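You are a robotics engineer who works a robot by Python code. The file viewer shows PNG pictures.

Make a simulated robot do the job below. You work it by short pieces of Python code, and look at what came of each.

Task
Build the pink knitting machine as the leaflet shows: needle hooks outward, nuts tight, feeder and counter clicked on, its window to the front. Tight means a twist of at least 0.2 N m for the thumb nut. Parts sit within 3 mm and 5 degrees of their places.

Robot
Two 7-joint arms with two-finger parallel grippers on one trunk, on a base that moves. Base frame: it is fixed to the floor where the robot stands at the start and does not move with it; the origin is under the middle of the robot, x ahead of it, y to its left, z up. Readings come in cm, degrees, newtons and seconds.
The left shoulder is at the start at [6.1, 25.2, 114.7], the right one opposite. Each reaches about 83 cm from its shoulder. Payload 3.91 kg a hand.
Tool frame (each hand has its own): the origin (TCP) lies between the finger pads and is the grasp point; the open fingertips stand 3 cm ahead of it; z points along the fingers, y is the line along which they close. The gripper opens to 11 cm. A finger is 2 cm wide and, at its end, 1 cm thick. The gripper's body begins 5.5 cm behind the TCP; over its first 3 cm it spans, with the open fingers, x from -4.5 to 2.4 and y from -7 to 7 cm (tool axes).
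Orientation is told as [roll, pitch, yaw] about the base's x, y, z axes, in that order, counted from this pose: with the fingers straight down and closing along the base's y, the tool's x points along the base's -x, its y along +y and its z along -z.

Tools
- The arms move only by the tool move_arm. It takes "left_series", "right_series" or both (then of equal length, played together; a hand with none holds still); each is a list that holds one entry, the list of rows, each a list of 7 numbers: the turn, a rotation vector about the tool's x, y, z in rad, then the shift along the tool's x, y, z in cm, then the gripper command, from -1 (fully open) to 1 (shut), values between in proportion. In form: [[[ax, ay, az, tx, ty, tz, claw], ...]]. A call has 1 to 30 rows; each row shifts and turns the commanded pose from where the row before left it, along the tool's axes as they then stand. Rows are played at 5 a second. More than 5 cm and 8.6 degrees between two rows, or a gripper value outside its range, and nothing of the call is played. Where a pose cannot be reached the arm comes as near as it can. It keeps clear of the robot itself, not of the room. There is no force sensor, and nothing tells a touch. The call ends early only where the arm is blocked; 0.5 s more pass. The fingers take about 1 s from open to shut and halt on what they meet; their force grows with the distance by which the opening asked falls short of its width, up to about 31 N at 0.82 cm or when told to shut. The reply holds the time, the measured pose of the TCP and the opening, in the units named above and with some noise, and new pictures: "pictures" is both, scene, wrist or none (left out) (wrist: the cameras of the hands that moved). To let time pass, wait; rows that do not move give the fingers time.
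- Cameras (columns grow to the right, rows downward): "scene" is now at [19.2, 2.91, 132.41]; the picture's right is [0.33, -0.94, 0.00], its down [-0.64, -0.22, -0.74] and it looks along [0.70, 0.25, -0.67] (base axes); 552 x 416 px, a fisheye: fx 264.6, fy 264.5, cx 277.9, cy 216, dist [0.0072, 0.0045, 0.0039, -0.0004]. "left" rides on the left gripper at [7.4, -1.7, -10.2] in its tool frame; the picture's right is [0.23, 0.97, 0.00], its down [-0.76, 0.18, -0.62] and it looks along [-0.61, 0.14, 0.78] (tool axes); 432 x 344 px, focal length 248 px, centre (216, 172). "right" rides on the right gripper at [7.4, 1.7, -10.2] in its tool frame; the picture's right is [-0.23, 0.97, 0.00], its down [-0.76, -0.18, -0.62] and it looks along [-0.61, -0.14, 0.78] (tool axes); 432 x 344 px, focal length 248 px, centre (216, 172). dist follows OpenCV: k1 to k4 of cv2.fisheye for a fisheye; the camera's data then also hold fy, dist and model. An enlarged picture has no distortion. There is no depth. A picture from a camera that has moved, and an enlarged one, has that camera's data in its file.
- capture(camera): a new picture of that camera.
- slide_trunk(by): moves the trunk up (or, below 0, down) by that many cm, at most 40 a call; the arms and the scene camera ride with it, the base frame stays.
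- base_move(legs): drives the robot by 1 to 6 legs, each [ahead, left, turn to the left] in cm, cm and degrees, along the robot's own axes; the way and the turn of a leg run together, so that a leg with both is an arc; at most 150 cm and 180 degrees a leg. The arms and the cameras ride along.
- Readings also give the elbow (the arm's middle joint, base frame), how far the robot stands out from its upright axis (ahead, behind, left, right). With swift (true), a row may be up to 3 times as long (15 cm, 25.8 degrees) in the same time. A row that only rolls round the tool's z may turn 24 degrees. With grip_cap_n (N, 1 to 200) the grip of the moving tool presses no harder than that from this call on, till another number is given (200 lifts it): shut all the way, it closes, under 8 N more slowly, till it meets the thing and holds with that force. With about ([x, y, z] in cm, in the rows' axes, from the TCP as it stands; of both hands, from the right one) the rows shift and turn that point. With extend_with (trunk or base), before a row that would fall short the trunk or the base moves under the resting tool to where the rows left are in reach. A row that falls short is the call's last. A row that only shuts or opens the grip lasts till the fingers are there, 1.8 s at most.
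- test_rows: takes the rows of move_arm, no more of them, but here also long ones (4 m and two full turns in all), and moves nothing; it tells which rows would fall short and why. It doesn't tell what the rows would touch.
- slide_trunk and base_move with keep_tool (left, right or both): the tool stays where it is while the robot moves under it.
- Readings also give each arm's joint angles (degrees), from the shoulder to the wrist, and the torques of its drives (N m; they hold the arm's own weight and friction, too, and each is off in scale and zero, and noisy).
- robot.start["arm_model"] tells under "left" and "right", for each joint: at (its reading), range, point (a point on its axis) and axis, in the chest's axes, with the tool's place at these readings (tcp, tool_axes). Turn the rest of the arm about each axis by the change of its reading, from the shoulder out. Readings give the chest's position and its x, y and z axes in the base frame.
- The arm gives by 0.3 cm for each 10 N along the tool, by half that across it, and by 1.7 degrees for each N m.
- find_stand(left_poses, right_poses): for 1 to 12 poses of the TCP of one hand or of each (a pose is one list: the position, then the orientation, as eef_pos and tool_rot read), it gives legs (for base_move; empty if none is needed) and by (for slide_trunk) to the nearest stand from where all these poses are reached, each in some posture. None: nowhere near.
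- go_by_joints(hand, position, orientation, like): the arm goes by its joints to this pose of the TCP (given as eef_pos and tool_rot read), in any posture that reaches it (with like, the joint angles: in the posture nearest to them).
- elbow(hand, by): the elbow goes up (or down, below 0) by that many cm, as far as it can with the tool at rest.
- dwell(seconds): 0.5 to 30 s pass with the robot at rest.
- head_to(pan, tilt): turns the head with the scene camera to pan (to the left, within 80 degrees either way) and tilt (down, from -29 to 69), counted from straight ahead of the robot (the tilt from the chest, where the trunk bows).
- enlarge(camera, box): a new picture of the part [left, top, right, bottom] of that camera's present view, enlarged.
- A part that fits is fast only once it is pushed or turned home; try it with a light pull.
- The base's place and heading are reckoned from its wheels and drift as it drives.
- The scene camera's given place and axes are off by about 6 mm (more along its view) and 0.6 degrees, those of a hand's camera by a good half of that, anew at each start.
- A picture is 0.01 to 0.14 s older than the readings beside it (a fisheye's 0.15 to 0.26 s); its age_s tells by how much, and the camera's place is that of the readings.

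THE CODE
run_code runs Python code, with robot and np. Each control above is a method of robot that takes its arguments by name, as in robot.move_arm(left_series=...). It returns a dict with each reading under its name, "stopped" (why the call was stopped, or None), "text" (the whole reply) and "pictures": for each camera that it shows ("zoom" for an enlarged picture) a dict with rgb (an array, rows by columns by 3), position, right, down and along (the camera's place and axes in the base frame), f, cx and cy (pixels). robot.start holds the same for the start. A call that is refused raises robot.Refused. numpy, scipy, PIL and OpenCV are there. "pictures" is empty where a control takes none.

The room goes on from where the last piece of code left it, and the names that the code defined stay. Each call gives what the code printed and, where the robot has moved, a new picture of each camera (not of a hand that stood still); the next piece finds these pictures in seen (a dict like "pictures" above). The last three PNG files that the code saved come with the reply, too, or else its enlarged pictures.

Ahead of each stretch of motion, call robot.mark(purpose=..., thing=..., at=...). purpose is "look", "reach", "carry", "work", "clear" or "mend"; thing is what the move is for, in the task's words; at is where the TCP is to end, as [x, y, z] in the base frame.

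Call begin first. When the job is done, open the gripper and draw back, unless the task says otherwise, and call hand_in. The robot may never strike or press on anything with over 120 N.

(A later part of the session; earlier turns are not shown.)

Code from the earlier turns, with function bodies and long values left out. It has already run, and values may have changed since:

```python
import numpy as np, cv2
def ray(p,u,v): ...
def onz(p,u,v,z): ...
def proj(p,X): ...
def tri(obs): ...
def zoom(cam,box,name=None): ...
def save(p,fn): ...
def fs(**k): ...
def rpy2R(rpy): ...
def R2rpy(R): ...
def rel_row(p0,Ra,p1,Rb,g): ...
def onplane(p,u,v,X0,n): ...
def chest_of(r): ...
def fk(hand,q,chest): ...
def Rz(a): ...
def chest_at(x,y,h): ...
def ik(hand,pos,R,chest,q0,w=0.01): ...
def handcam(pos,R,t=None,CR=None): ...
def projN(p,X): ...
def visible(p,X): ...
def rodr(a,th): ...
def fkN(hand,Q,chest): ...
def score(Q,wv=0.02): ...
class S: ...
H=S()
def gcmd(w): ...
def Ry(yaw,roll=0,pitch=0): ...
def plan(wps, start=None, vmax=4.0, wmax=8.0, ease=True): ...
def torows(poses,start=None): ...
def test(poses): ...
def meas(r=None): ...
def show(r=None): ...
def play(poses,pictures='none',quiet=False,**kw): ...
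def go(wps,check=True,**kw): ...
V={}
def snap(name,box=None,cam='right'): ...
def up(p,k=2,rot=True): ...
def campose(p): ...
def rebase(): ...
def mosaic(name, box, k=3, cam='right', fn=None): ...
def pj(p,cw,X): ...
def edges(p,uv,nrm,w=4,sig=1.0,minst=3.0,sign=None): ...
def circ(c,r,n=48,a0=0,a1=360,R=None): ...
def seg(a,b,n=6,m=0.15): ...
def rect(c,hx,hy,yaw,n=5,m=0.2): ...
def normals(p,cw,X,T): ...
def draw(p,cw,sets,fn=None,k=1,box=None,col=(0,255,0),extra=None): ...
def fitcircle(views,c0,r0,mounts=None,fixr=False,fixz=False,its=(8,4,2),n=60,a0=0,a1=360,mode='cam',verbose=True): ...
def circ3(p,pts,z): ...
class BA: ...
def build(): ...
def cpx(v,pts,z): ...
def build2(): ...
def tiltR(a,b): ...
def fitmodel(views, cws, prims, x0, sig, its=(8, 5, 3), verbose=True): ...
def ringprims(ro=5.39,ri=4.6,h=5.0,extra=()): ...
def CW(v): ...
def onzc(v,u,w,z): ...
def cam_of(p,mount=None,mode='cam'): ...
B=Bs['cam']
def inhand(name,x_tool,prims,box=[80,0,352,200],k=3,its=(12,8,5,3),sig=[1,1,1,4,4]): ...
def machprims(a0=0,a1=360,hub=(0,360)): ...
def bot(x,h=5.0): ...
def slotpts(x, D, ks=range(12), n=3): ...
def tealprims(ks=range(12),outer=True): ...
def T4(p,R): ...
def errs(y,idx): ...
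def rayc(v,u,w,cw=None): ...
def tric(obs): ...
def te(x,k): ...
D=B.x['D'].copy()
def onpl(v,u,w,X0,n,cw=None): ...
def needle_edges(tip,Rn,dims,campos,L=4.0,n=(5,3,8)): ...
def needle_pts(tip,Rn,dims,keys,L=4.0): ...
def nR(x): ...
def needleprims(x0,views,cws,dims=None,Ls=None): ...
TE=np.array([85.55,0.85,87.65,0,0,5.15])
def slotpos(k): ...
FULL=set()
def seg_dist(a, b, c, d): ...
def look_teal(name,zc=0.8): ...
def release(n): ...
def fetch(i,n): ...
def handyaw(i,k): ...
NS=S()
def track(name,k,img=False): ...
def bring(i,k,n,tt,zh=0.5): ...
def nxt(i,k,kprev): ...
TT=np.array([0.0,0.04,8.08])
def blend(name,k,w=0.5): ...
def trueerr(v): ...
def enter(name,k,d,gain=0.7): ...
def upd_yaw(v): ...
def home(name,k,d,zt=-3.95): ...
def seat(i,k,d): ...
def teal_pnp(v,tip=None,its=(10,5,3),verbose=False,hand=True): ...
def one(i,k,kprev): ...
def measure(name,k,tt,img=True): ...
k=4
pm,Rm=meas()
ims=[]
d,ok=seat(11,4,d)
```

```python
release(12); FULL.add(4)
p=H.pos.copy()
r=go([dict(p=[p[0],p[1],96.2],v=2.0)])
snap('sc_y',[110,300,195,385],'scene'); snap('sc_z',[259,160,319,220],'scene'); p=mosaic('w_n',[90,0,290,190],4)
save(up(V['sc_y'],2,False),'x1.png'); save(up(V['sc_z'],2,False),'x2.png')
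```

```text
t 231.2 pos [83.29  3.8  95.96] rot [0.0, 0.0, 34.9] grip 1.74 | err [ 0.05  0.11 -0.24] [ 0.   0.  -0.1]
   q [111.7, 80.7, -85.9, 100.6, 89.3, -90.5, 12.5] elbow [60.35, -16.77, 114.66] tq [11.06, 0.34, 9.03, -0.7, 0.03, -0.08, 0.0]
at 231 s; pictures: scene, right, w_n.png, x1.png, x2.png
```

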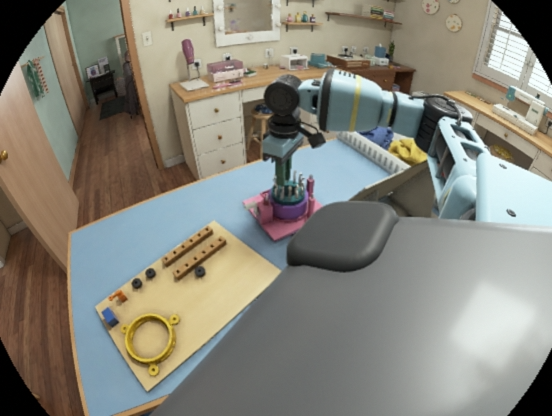

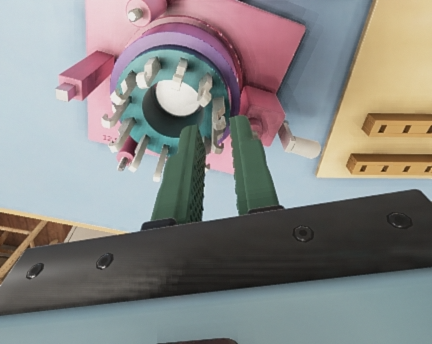

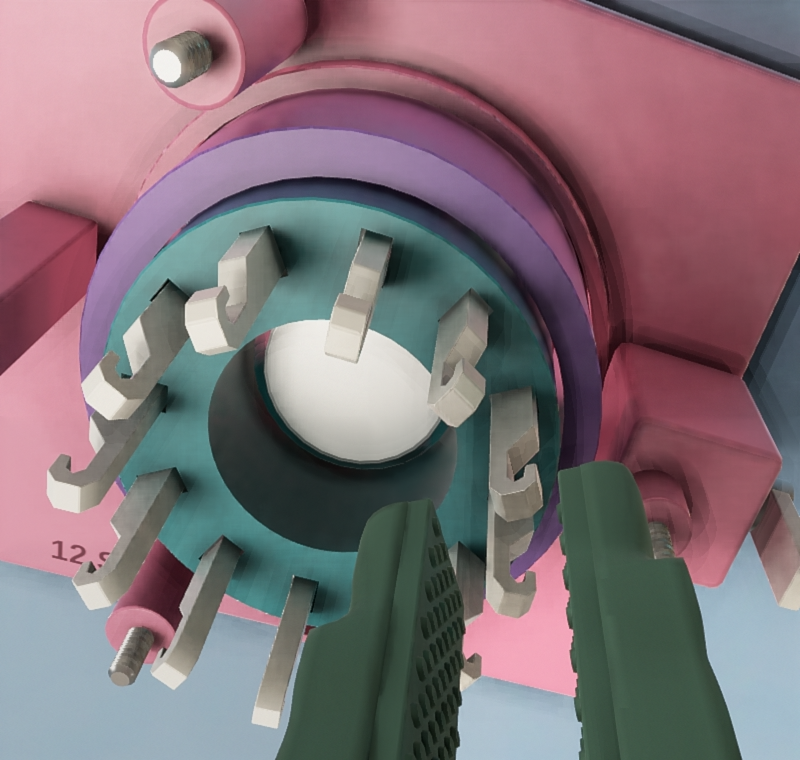

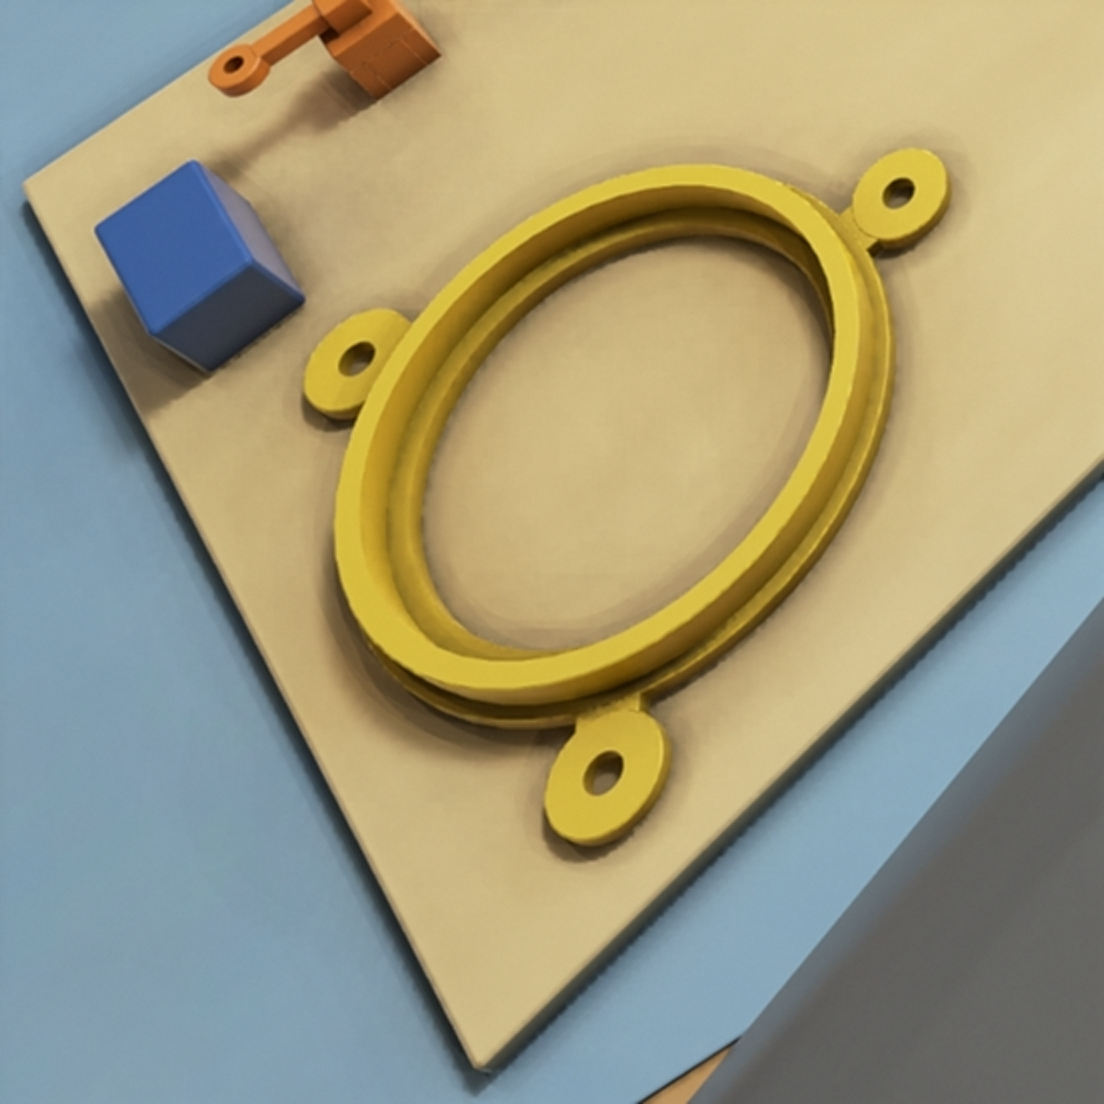

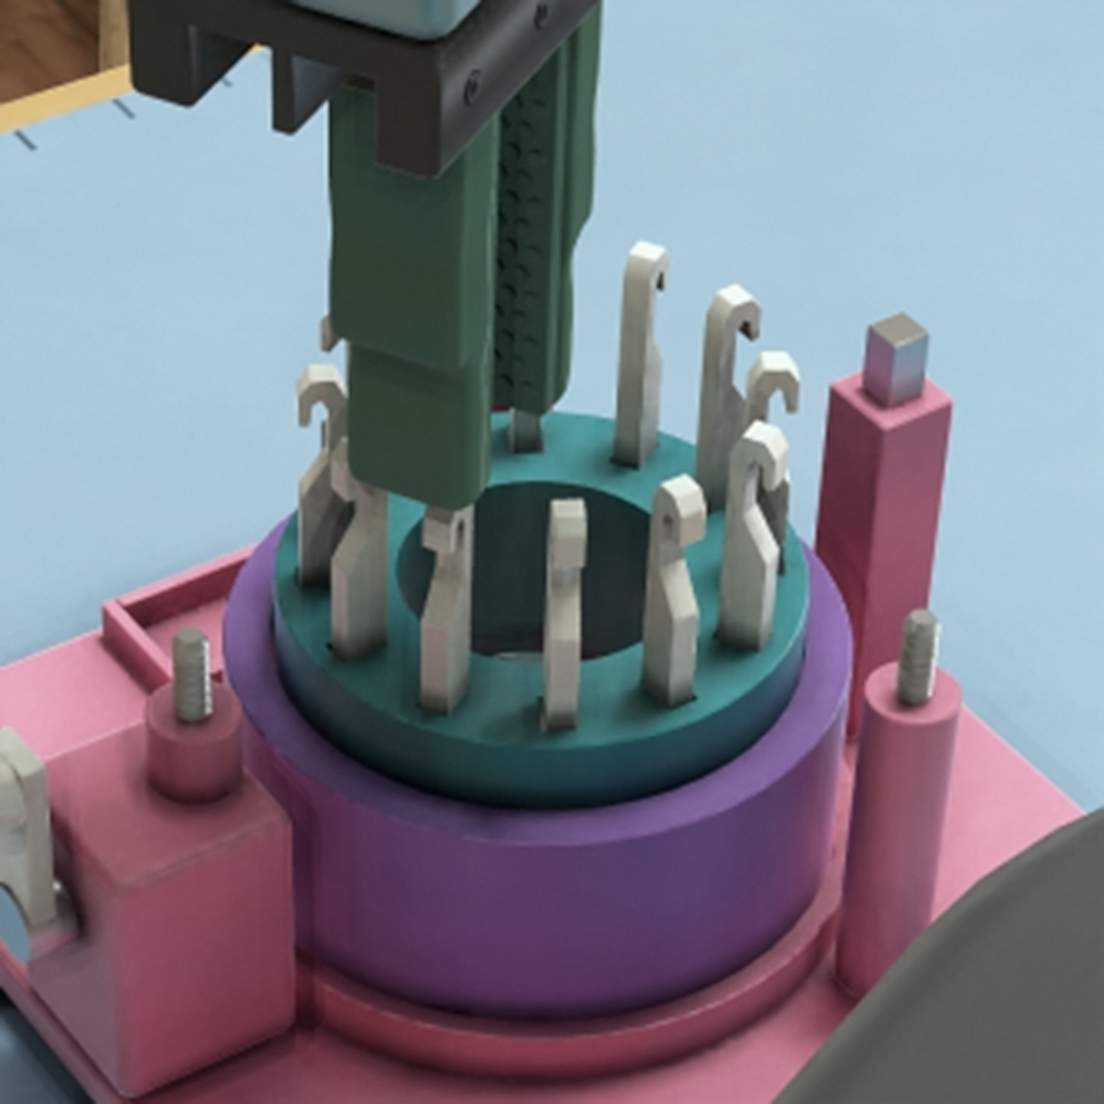

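```python
cwz,x,X=teal_pnp('sc_z',None); print(x)
cwh,x,X=teal_pnp('w_n',None,hand=False); print(x)
for k,(u,v),(u2,v2) in [(10,(645,246),None or (0,0)),(9,(736,290),(68,502)),(8,(772,356),(106,409)),(7,(765,426),(207,340)),(6,(682,481),(343,347)),(5,(567,502),(455,412))]:
    o,d=rayc('sc_z',u/2,v/2,cwz); c=slotpos(k); t=((c-o)[:2]@d[:2])/(d[:2]@d[:2]); X=o+t*d
    s=''
    if u2: s=tric([('sc_z',u/2,v/2,cwz),('w_n',u2,v2,cwh)]); s=(s[0]-c,s[1])
    print(k,X-c,s)
holes=[onzc('sc_y',u/2,v/2,81.65) for u,v in [(899,192),(356,358),(602,772)]]; c=np.mean(holes,0)
print(c,[(np.linalg.norm(h-c).round(2),np.degrees(np.arctan2(*(h-c)[1::-1])).round(1)) for h in holes])
def earp(x,j,r=6.8): return x[:3]+tiltR(x[3],x[4])@Rz(x[5]+120*j)@np.array([r,0,0])
# x: centre at the ears' top face, tilt, yaw, then wall top height, wall outer, wall inner, hole r, ear r, bolt circle
def yprims(dims=None,js=(0,1,2),a=(0,360)):
    g=(lambda x:x[6:]) if dims is None else (lambda x:dims)
    pr=[(lambda x:circ(x[:3]+g(x)[0]*tiltR(x[3],x[4])[:,2],g(x)[1],60,*a,R=tiltR(x[3],x[4])),),(lambda x:circ(x[:3]+g(x)[0]*tiltR(x[3],x[4])[:,2],g(x)[2],60,*a,R=tiltR(x[3],x[4])),)]
    for j in js:
        pr.append((lambda x,j=j:circ(earp(x,j,g(x)[5]),g(x)[3],16,R=tiltR(x[3],x[4])),))
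        pr.append((lambda x,j=j:circ(earp(x,j,g(x)[5]),g(x)[4],16,x[5]+120*j-130,x[5]+120*j+130,R=tiltR(x[3],x[4])),))
    return pr
yaw=np.degrees(np.arctan2(*(holes[0]-c)[1::-1]))
xy=fitmodel(['sc_y'],[CW('sc_y')],yprims(),np.r_[c,0,0,yaw,1.1,5.2,4.8,0.32,1.0,6.8],[.5,.5,.5,.01,.01,2,.3,.2,.2,.05,.1,.005],its=(6,4,3))
draw(V['sc_y'],CW('sc_y'),[q[0](xy)[0] for q in yprims()],'x1.png',k=2)
```

```text
[ 0.08 -0.08  0.05  0.05  0.04 -0.  ]
[-0.08  0.07  0.11 -0.06  0.04 -0.  ]
10 [0.02 0.03 4.33] 
9 [-0.   -0.    4.36] (array([0.  , 0.02, 4.37]), [0.02, 0.02])
8 [0.05 0.08 4.34] (array([0.18, 0.  , 4.23]), [0.01, 0.01])
7 [-0.05 -0.07  4.34] (array([-0.03, -0.03,  4.36]), [0.04, 0.04])
6 [0.   0.   4.31] (array([0.03, 0.01, 4.3 ]), [0.02, 0.02])
5 [-0.   -0.01  4.33] (array([ 0.04, -0.03,  4.29]), [0.0, 0.0])
[63.83 44.43 81.65] [(np.float64(6.82), np.float64(-68.6)), (np.float64(6.81), np.float64(51.5)), (np.float64(6.8), np.float64(171.4))]
fit [ 63.78  44.4   81.67   0.    -0.   -68.51   1.21   5.28   4.79   0.36   1.09   6.8 ] | 0.3(60) 0.2(57) 0.2(16) 0.2(16) 0.3(16) 0.2(16) 0.2(16) 0.4(16)
at 231 s; pictures: x1.png
```

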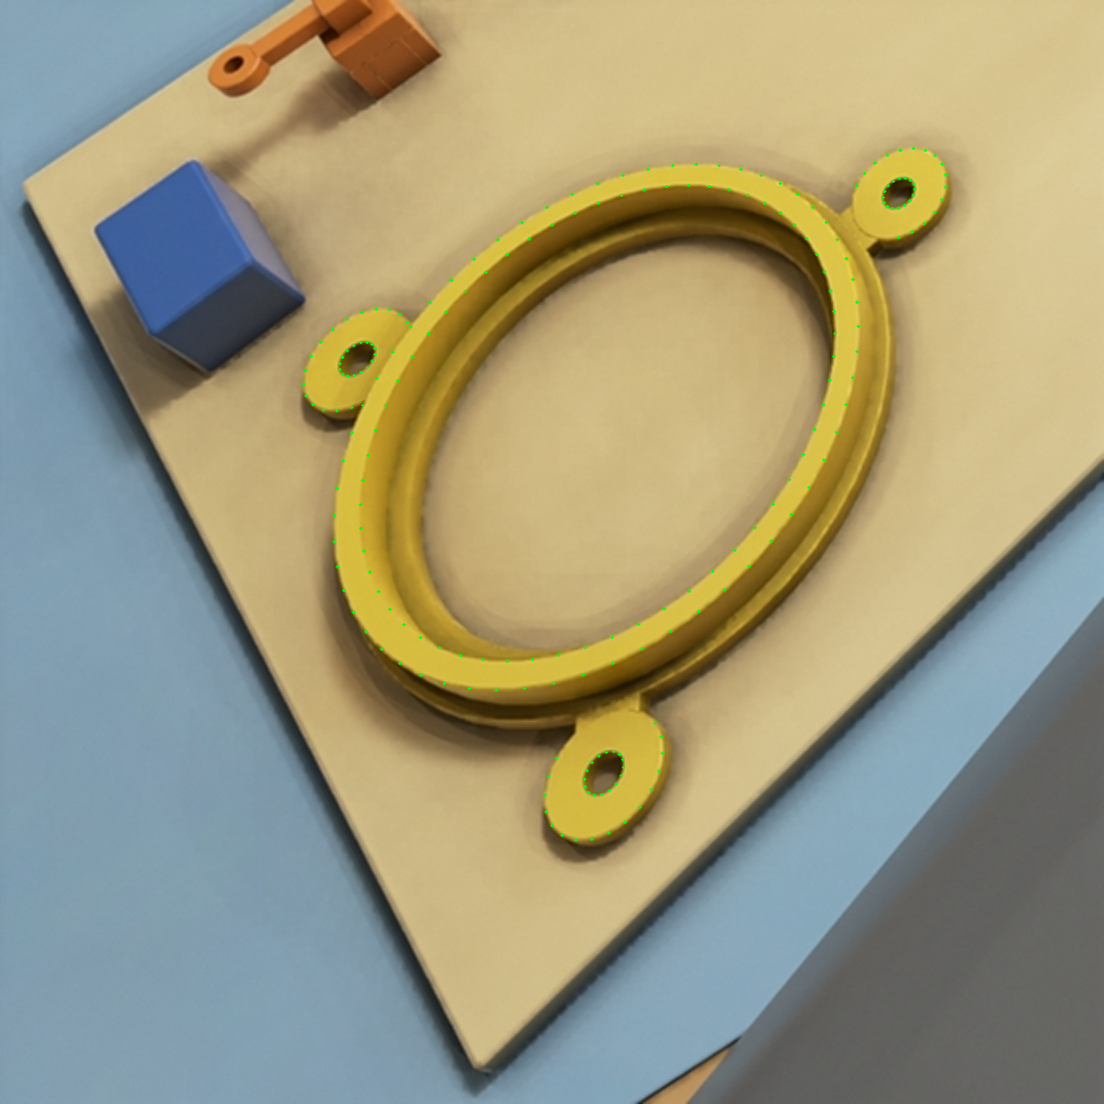

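```python
robot.mark(purpose='reach',thing='yellow ring',at=[63.8,44.4,84.8])
p=H.pos.copy()
r=go([dict(p=[p[0]-1,p[1]+2,96.8],v=2.5),dict(p=[64.3,43.4,91.5],R=Ry(51.5),g=-1.0),dict(p=[63.78,44.4,88.8],v=1.3)])
p=mosaic('y_a',[30,0,400,200],3)
xy2=fitmodel(['y_a'],[CW('y_a')],yprims(),xy,[.5,.5,.5,.01,.01,2,.3,.2,.2,.05,.1,.005],its=(16,10,6,3))
draw(p,CW('y_a'),[q[0](xy2)[0] for q in yprims()],'y_a.png',k=1.3)
```

```text
t 234.6 pos [63.79 44.43 88.63] rot [-0.2, 0.0, 51.5] grip 10.83 | err [ 0.01  0.03 -0.17] [-0.12 -0.16  0.  ]
   q [108.7, 21.4, -93.3, 101.5, 82.2, -85.7, 56.6] elbow [70.73, 14.61, 110.43] tq [17.51, 0.66, 8.85, 0.36, -0.04, -0.02, -0.07] 
fit [ 63.69  44.38  81.75  -0.     0.   -68.49   1.2    5.28   4.79   0.37   1.09   6.8 ] | 0.5(60) 0.2(60) 0.2(16) 0.6(16) 0.2(16) 0.5(16) 0.1(16) 0.7(16)
at 235 s; pictures: scene, right, y_a.png
```

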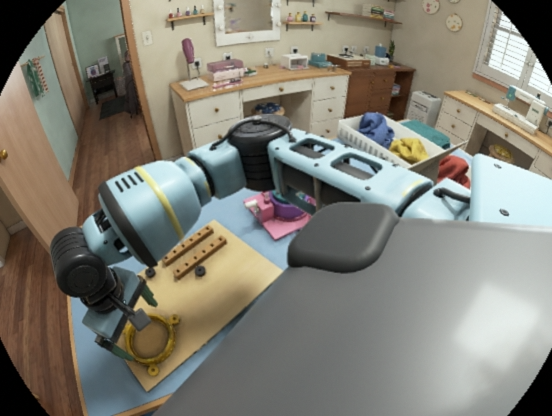

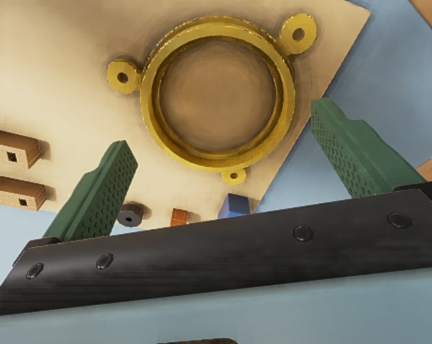

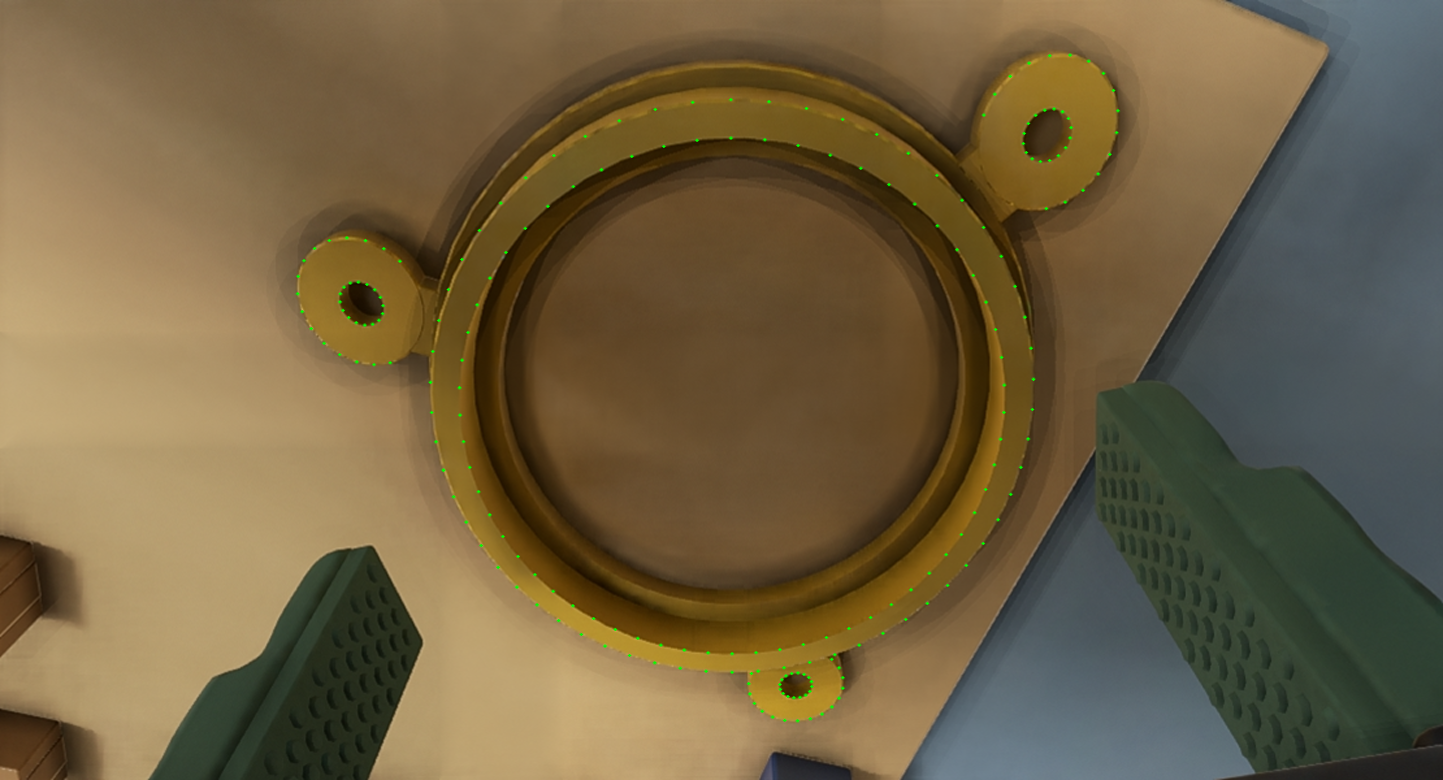

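```python
def toolcam():
    p=dict(V['y_a'],tcp=(np.zeros(3),np.eye(3))); return cam_of(p,B.x['mh'],'tcp')
TC=toolcam(); print(TC[0])
for z in (2.5,2.75,3.0):
    o=[]
    for u,v in [(372,546),(1098,393),(423,640),(1097,520)]:
        c,d=rayc('y_a',u/1.3,v/1.3,TC); o.append(c+d*(z-c[2])/d[2])
    print(z,*o,'gap',o[1][1]-o[0][1],o[3][1]-o[2][1])
for z in (2.5,2.75,3.0):
    o=[]
    for u,v in [(486,757),(731,702)]:
        c,d=rayc('v_n',u/3,v/3,TC); o.append(c+d*(z-c[2])/d[2])
    print(z,*o,'gap',o[1][1]-o[0][1])
cw=CW('y_a'); ring_t=TC[0]+TC[1]@(cw[1].T@(xy2[:3]-cw[0])); print('ring in tool',ring_t)
fl=fitmodel(['y_a'],[cw],[(lambda x:circ(xy2[:3]+[0,0,x[0]],x[1],20,200,265),),(lambda x:circ(xy2[:3]+[0,0,x[0]],x[2],30,-20,120),)],[0,5.55,4.33],[.02,.1,.1],its=(5,3))
```

```text
[  7.34   1.66 -10.39]
2.5 [ 0.99 -5.38  2.5 ] [1.01 5.53 2.5 ] [-0.87 -5.35  2.5 ] [-1.04  5.53  2.5 ] gap 10.901827369992589 10.885636470408654
2.75 [ 0.86 -5.51  2.75] [0.89 5.6  2.75] [-1.03 -5.49  2.75] [-1.2   5.61  2.75] gap 11.113206001371081 11.09670117183039
3.0 [ 0.74 -5.65  3.  ] [0.77 5.68 3.  ] [-1.19 -5.62  3.  ] [-1.36  5.68  3.  ] gap 11.324584632749573 11.307765873252125
2.5 [ 1.   -0.37  2.5 ] [1.02 0.53 2.5 ] gap 0.8947333948546488
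2.75 [ 0.88 -0.41  2.75] [0.9  0.51 2.75] gap 0.9120816351114687
3.0 [ 0.76 -0.45  3.  ] [0.77 0.48 3.  ] gap 0.9294298753682888
ring in tool [0.01 0.12 6.88]
fit [-0.01  5.55  4.36] | 0.1(20) 0.3(30)
at 235 s; pictures: none, as the robot has not moved
```

```python
gp=H.pos+H.R@np.array([0.0,0.05,4.0])
r=go([dict(p=gp+[0,0,1.4],v=1.3),dict(p=gp,v=0.6)])
snap('y_b',None)
if abs(meas()[0][2]-H.pos[2])<0.4:
    r=play([(H.pos,H.R,gcmd(9.4))])
    robot.mark(purpose='carry',thing='yellow ring',at=[85.55,0.93,91.3])
    r=go([dict(p=gp+[0,0,2.0],v=1.0)])
p=mosaic('y_c',[20,0,420,210],3); pm,Rm=meas(); YD=xy2[6:].copy()
YP_=yprims(YD,js=(0,2))
xy3=fitmodel(['y_c'],[CW('y_c')],YP_,np.r_[pm+Rm@np.array([0,0.07,2.88]),0,0,xy2[5]],[.5,.5,.5,2,2,2],its=(16,10,6,3))
cw=CW('y_c'); print('in tool',TC[0]+TC[1]@(cw[1].T@(xy3[:3]-cw[0])))
draw(p,cw,[q[0](xy3)[0] for q in YP_],'y_c.png',k=1.3)
```

```text
t 236.1 pos [63.72 44.38 84.62] rot [-0.2, 0.0, 51.5] grip 10.83 | err [-0.02 -0.05 -0.18] [-0.12 -0.16  0.  ]
   q [105.1, 20.7, -96.2, 99.1, 78.6, -82.0, 55.8] elbow [70.12, 14.88, 108.56] tq [17.32, -0.52, 8.57, 0.34, -0.1, -0.02, -0.03] 
t 236.7 pos [63.72 44.39 84.62] rot [-0.1, 0.0, 51.5] grip 10.41 | err [-0.02 -0.04 -0.18] [-0.06 -0.08  0.  ]
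   q [105.1, 20.7, -96.1, 99.1, 78.6, -82.0, 55.8] elbow [70.12, 14.88, 108.56] tq [16.88, -0.02, 8.57, 0.58, -0.02, 0.04, -0.09] 
t 237.5 pos [63.81 44.27 86.74] rot [-0.2, 0.0, 51.5] grip 10.41 | err [ 0.07 -0.16 -0.06] [-0.12 -0.16  0.  ]
   q [106.7, 21.3, -94.7, 100.6, 80.3, -83.9, 56.3] elbow [70.23, 14.74, 109.38] tq [17.9, -0.26, 8.85, 0.46, 0.02, -0.11, -0.08] 
fit [ 63.75  44.23  83.79  -0.03  -0.12 -68.47] | 0.8(59) 0.3(60) 0.4(16) 1.3(16) 0.4(16) 0.4(16)
in tool [0.08 0.07 2.9 ]
at 238 s; pictures: scene, right, y_c.png
```

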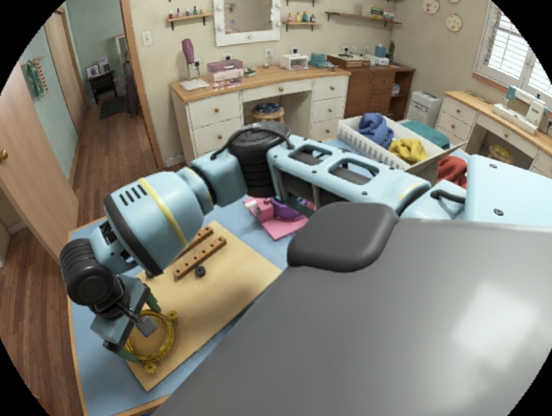

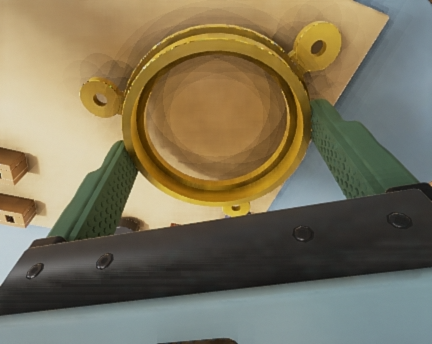

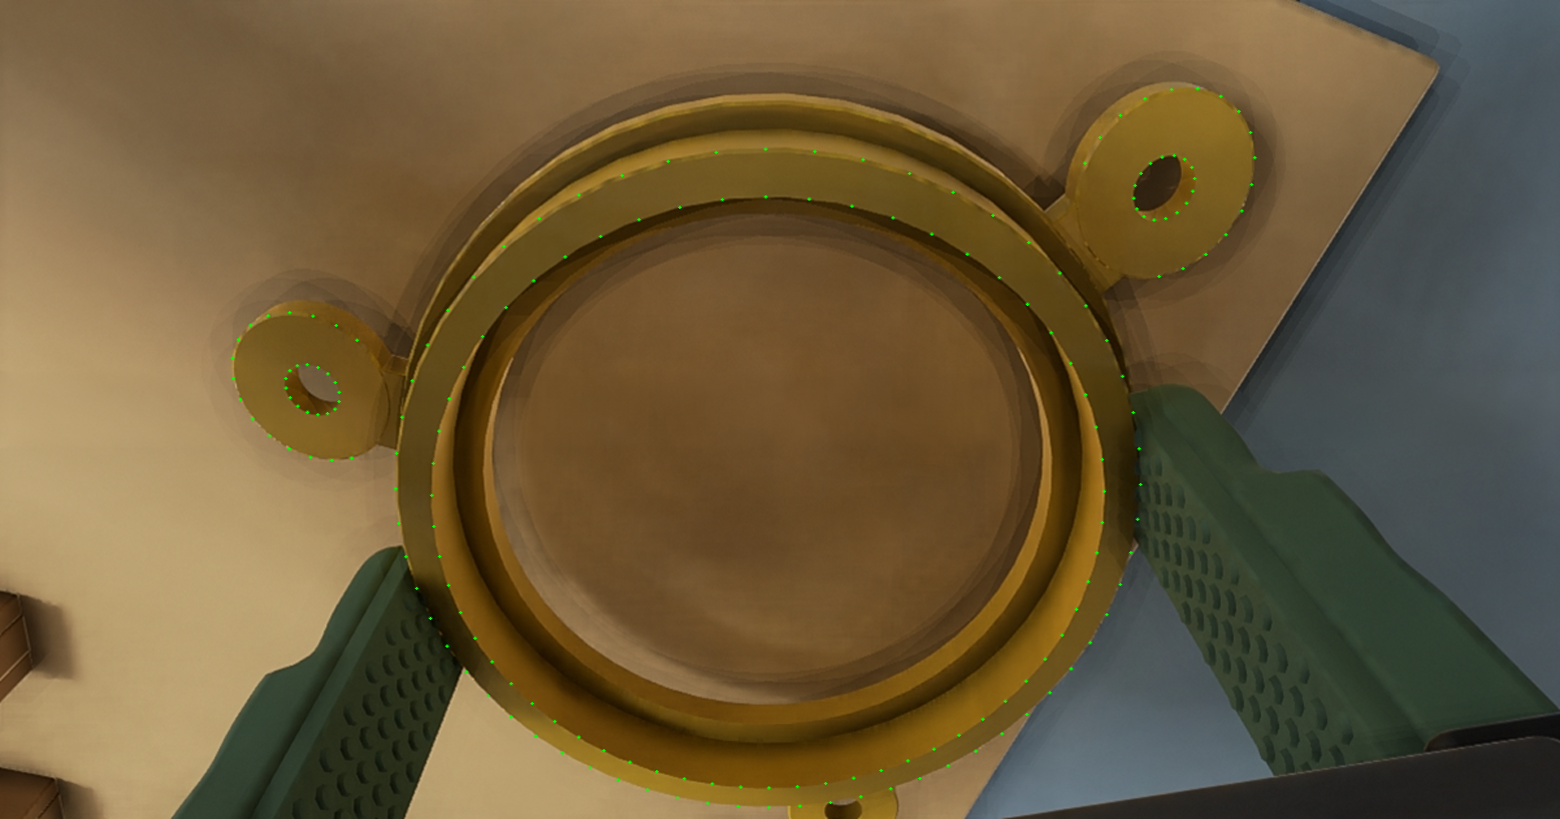

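```python
p0=H.pos.copy(); Rp=Ry(95.27); RT=np.array([0.08,0.07,2.9]); Mc=np.array([85.55,0.9,0])-(Rp@RT)*[1,1,0]
r=go([dict(p=[p0[0]+0.5,p0[1]-1,92.5],v=2.5),dict(p=[p0[0]+4,p0[1]-8,97],R=Ry(58),v=3.5),dict(p=Mc+[-.5,1,97.6],R=Rp,v=3.8),dict(p=Mc+[0,0,97.2],v=1.2),dict(p=Mc+[0,0,95.9],v=0.7)])
p=mosaic('y_d',[20,0,420,210],3); snap('sc_y2',[252,150,328,226],'scene'); pm,Rm=meas()
xy3=fitmodel(['y_d'],[CW('y_d')],YP_,np.r_[pm+Rm@RT,0,0,-24.7],[.5,.5,.5,2,2,2],its=(12,6,3))
cw=CW('y_d'); print('in tool',TC[0]+TC[1]@(cw[1].T@(xy3[:3]-cw[0])))
studs=np.array([B.Mp(B.x,6.8,a,89.4) for a in (0,120,240)])
draw(p,cw,[q[0](xy3)[0] for q in YP_]+[studs,circ(TE[:3],D[1])[0]],'y_d.png',k=1.3); draw(V['sc_y2'],CW('sc_y2'),[studs]+[q[0](xy3)[0] for q in yprims(YD)],'x1.png',k=2)
```

```text
t 241.8 pos [85.82  1.14 95.93] rot [-0.1, -0.1, 95.0] grip 10.41 | err [0.21 0.15 0.03] [ 0.11 -0.09 -0.27]
   q [109.9, 80.1, -83.8, 93.2, 89.1, -90.7, -54.5] elbow [60.44, -16.46, 114.55] tq [10.7, 1.97, 8.97, -0.36, -0.05, 0.06, 0.02] 
fit [ 85.77   1.02  92.97   0.06  -0.06 -24.92] | 0.5(60) 0.5(52) 0.3(16) 0.4(16) 0.4(16) 0.8(16)
in tool [0.08 0.07 2.92]
at 242 s; pictures: scene, right, y_d.png, x1.png
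```

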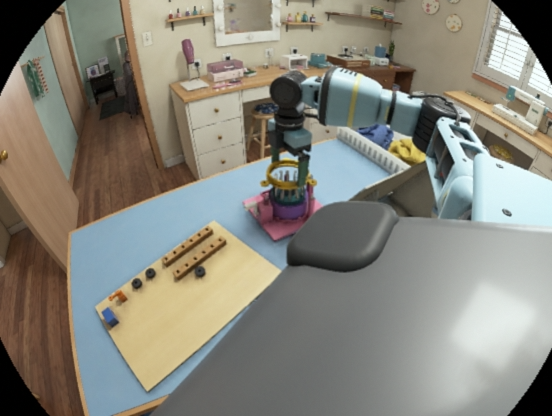

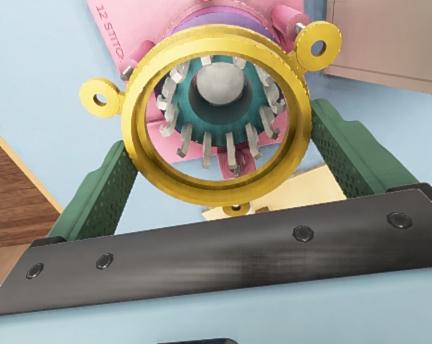

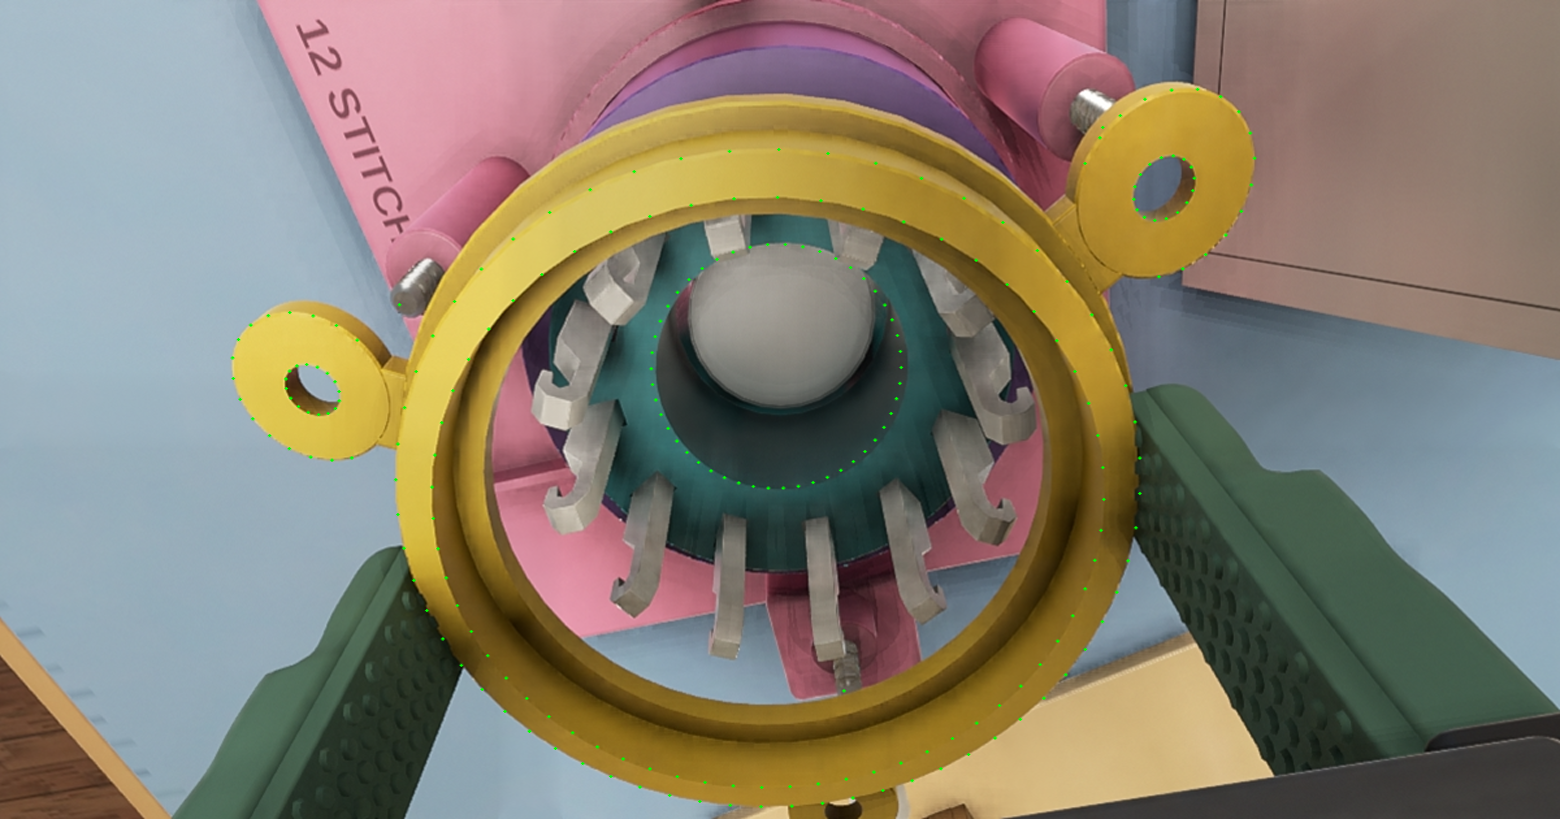

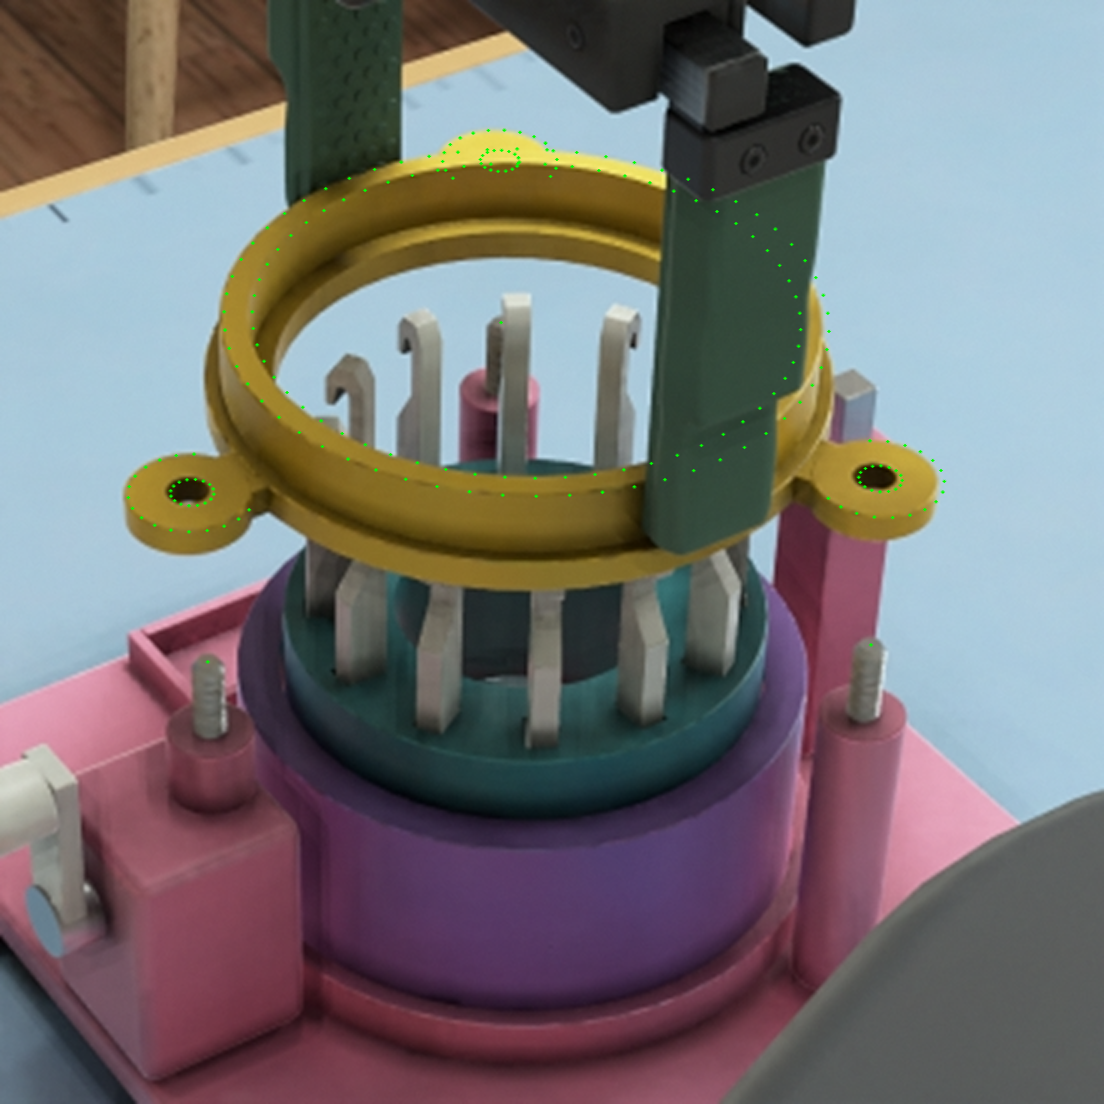

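```python
def ymeas(vh,vs,x0):
    xr_=fitmodel([vh],[CW(vh)],YP_,x0,[.5,.5,.5,1,1,2],its=(10,6,3),verbose=False)
    xm_=fitmodel([vh],[CW(vh)],[(lambda x:circ(x[:3],D[1],60),),(lambda x:circ(x[:3]+[0,0,-3.42],2.1,40,0,180),)],TE[:3],[.3,.3,.1],its=(8,4,3),verbose=False)
    xms=fitmodel([vs],[CW(vs)],[(lambda x:circ(x[:3]+[0,0,-1.27],5.38,50,70,240),),(lambda x:circ(x[:3]+[0,0,-5.25],5.83,30,130,215),)],TE[:3],[.3,.3,.02],its=(5,3),verbose=False)
    xrs=fitmodel([vs],[CW(vs)],yprims(YD,js=(1,2)),np.r_[xr_[:3]-xm_+xms,xr_[3:]],[.3,.3,.03,.5,.5,1],its=(6,4,3),verbose=False)
    print('hand',xr_[:3]-xm_,xr_[3:],'scene',xrs[:3]-xms,xrs[3:],'| centres',xm_,xms); return xr_,xm_,xrs,xms
a=ymeas('y_d','sc_y2',xy3)
for j,(u,v) in [(0,(207,662)),(1,(871,645))]:
    o,d_=rayc('sc_y2',u/2,v/2); X=o+d_*(89.4-o[2])/d_[2]; e=X-a[3]; print('stud',X,np.hypot(*e[:2]),np.degrees(np.arctan2(e[1],e[0])))
X=onzc('y_d',405/1.3,302/1.3,89.4+a[1][2]-TE[2]); e=X-a[1]; print('studF',X,np.hypot(*e[:2]),np.degrees(np.arctan2(e[1],e[0])))
```

```text
hand [0.31 0.13 5.16] [  0.06  -0.06 -24.92] scene [0.34 0.09 5.17] [  0.13   0.07 -24.85] | centres [85.45  0.89 87.81] [85.66  0.9  87.66]
stud [84.92  7.74 89.4 ] 6.881515706402968 96.21031796881013
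stud [80.01 -2.98 89.4 ] 6.858388171292352 -145.59392615967144
studF [91.56 -1.95 89.56] 6.733398506260825 -24.919917782611332
at 242 s; pictures: none, as the robot has not moved
```

```python
p0=H.pos+[-0.33,-0.10,0]
r=go([dict(p=p0+[0,0,-0.1],R=Ry(95.4),t=1),dict(p=p0+[0,0,-0.7],v=0.5),dict(p=p0+[0,0,-2.55],v=0.8)])
p=mosaic('y_e',[60,0,360,210],4); snap('sc_y3',[252,155,328,231],'scene'); pm,Rm=meas()
a=ymeas('y_e','sc_y3',np.r_[pm+Rm@RT,0,0,-24.7])
save(up(V['sc_y3'],2,False),'x1.png')
```

```text
t 243.3 pos [85.53  0.94 93.33] rot [-0.1, -0.1, 95.0] grip 10.41 | err [ 0.25  0.05 -0.02] [ 0.11 -0.09 -0.4 ]
   q [106.9, 80.7, -84.7, 94.0, 88.3, -86.8, -54.2] elbow [60.36, -16.73, 113.76] tq [10.99, 2.11, 8.61, -0.65, -0.03, -0.04, -0.05] 
hand [-0.1  -0.1   2.61] [  0.06  -0.07 -24.93] scene [ 0.03 -0.2   2.66] [  0.09   0.   -24.88] | centres [85.59  0.88 87.74] [85.69  0.89 87.65]
at 243 s; pictures: scene, right, y_e.png, x1.png
```

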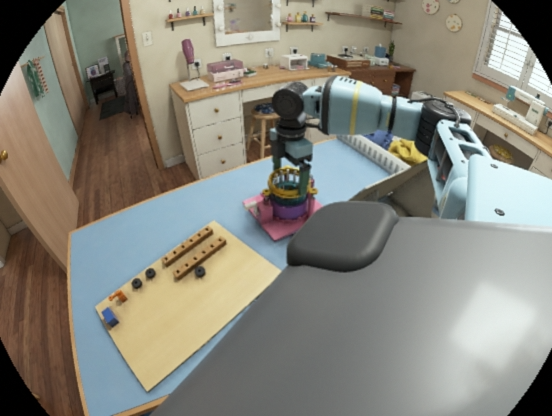

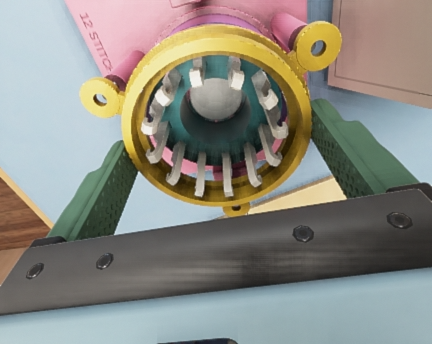

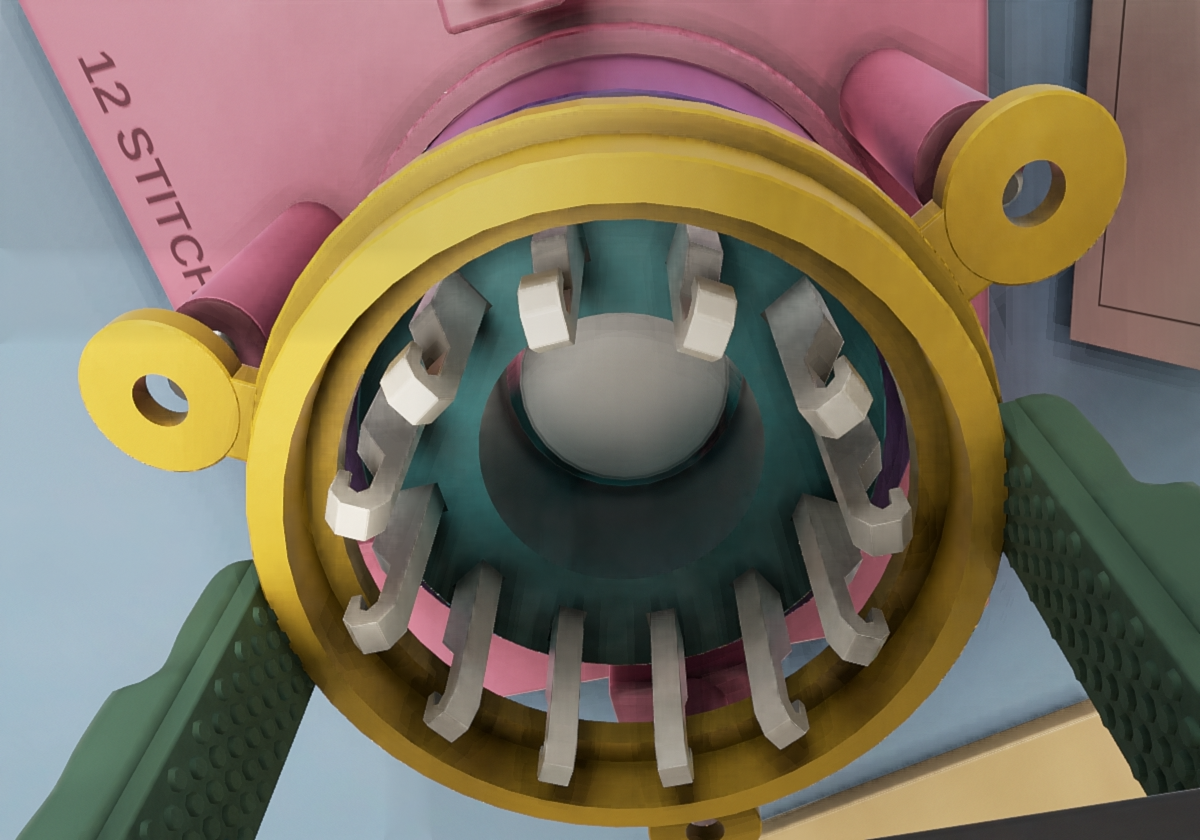

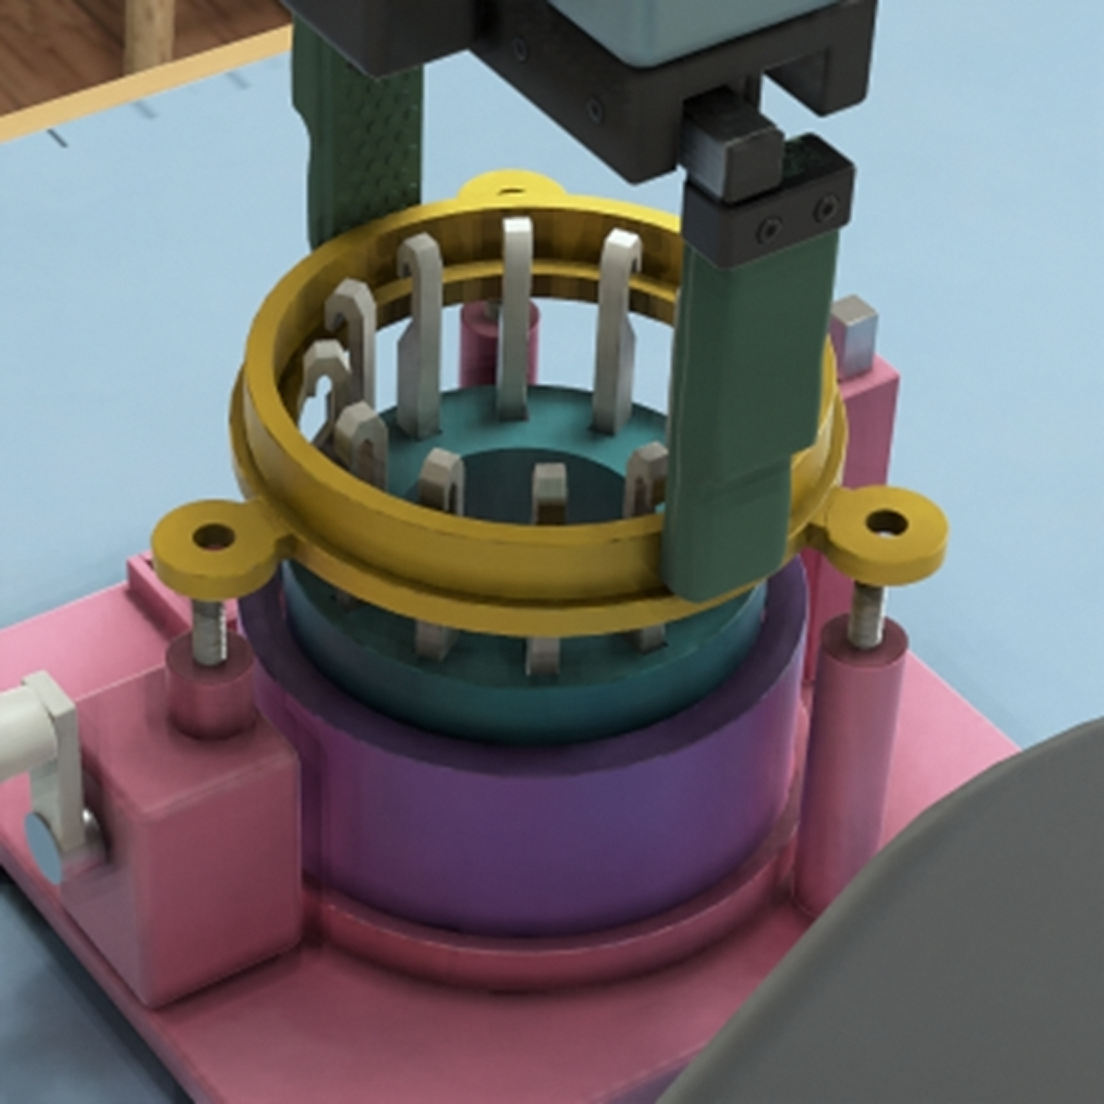

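```python
p0=H.pos+[0.04,0.13,0]
r=go([dict(p=p0+[0,0,-0.1],R=Ry(95.6),t=1),dict(p=p0+[0,0,-1.0],v=0.4)])
if meas()[0][2]-H.pos[2]<0.3:
    r=go([dict(p=p0+[0,0,-2.1],v=0.45)])
p=mosaic('y_f',[60,0,360,210],4); snap('sc_y4',[252,158,328,234],'scene'); pm,Rm=meas()
a=ymeas('y_f','sc_y4',np.r_[pm+Rm@RT,0,0,-24.7])
save(up(V['sc_y4'],2,False),'x1.png')
```

```text
t 244.6 pos [85.58  1.1  92.4 ] rot [0.1, 0.0, 95.6] grip 10.41 | err [0.26 0.08 0.05] [-0.01  0.1   0.  ]
   q [105.8, 80.2, -85.1, 93.3, 88.1, -85.5, -54.8] elbow [60.6, -16.67, 113.77] tq [11.12, 2.43, 8.99, -0.81, -0.28, 0.18, -0.07] 
t 245.7 pos [85.35  1.11 91.36] rot [0.0, 0.0, 95.6] grip 10.41 | err [0.03 0.09 0.11] [0. 0. 0.]
   q [104.7, 80.3, -85.4, 93.5, 87.8, -84.0, -54.7] elbow [60.4, -16.72, 113.52] tq [8.84, 1.96, 7.52, -0.56, 0.02, -0.04, -0.12] 
hand [-0.1   0.02  0.64] [ -0.07   0.02 -24.38] scene [-0.07 -0.03  0.67] [ -0.16  -0.01 -24.62] | centres [85.5   0.89 87.79] [85.66  0.89 87.65]
at 246 s; pictures: scene, right, y_f.png, x1.png
```

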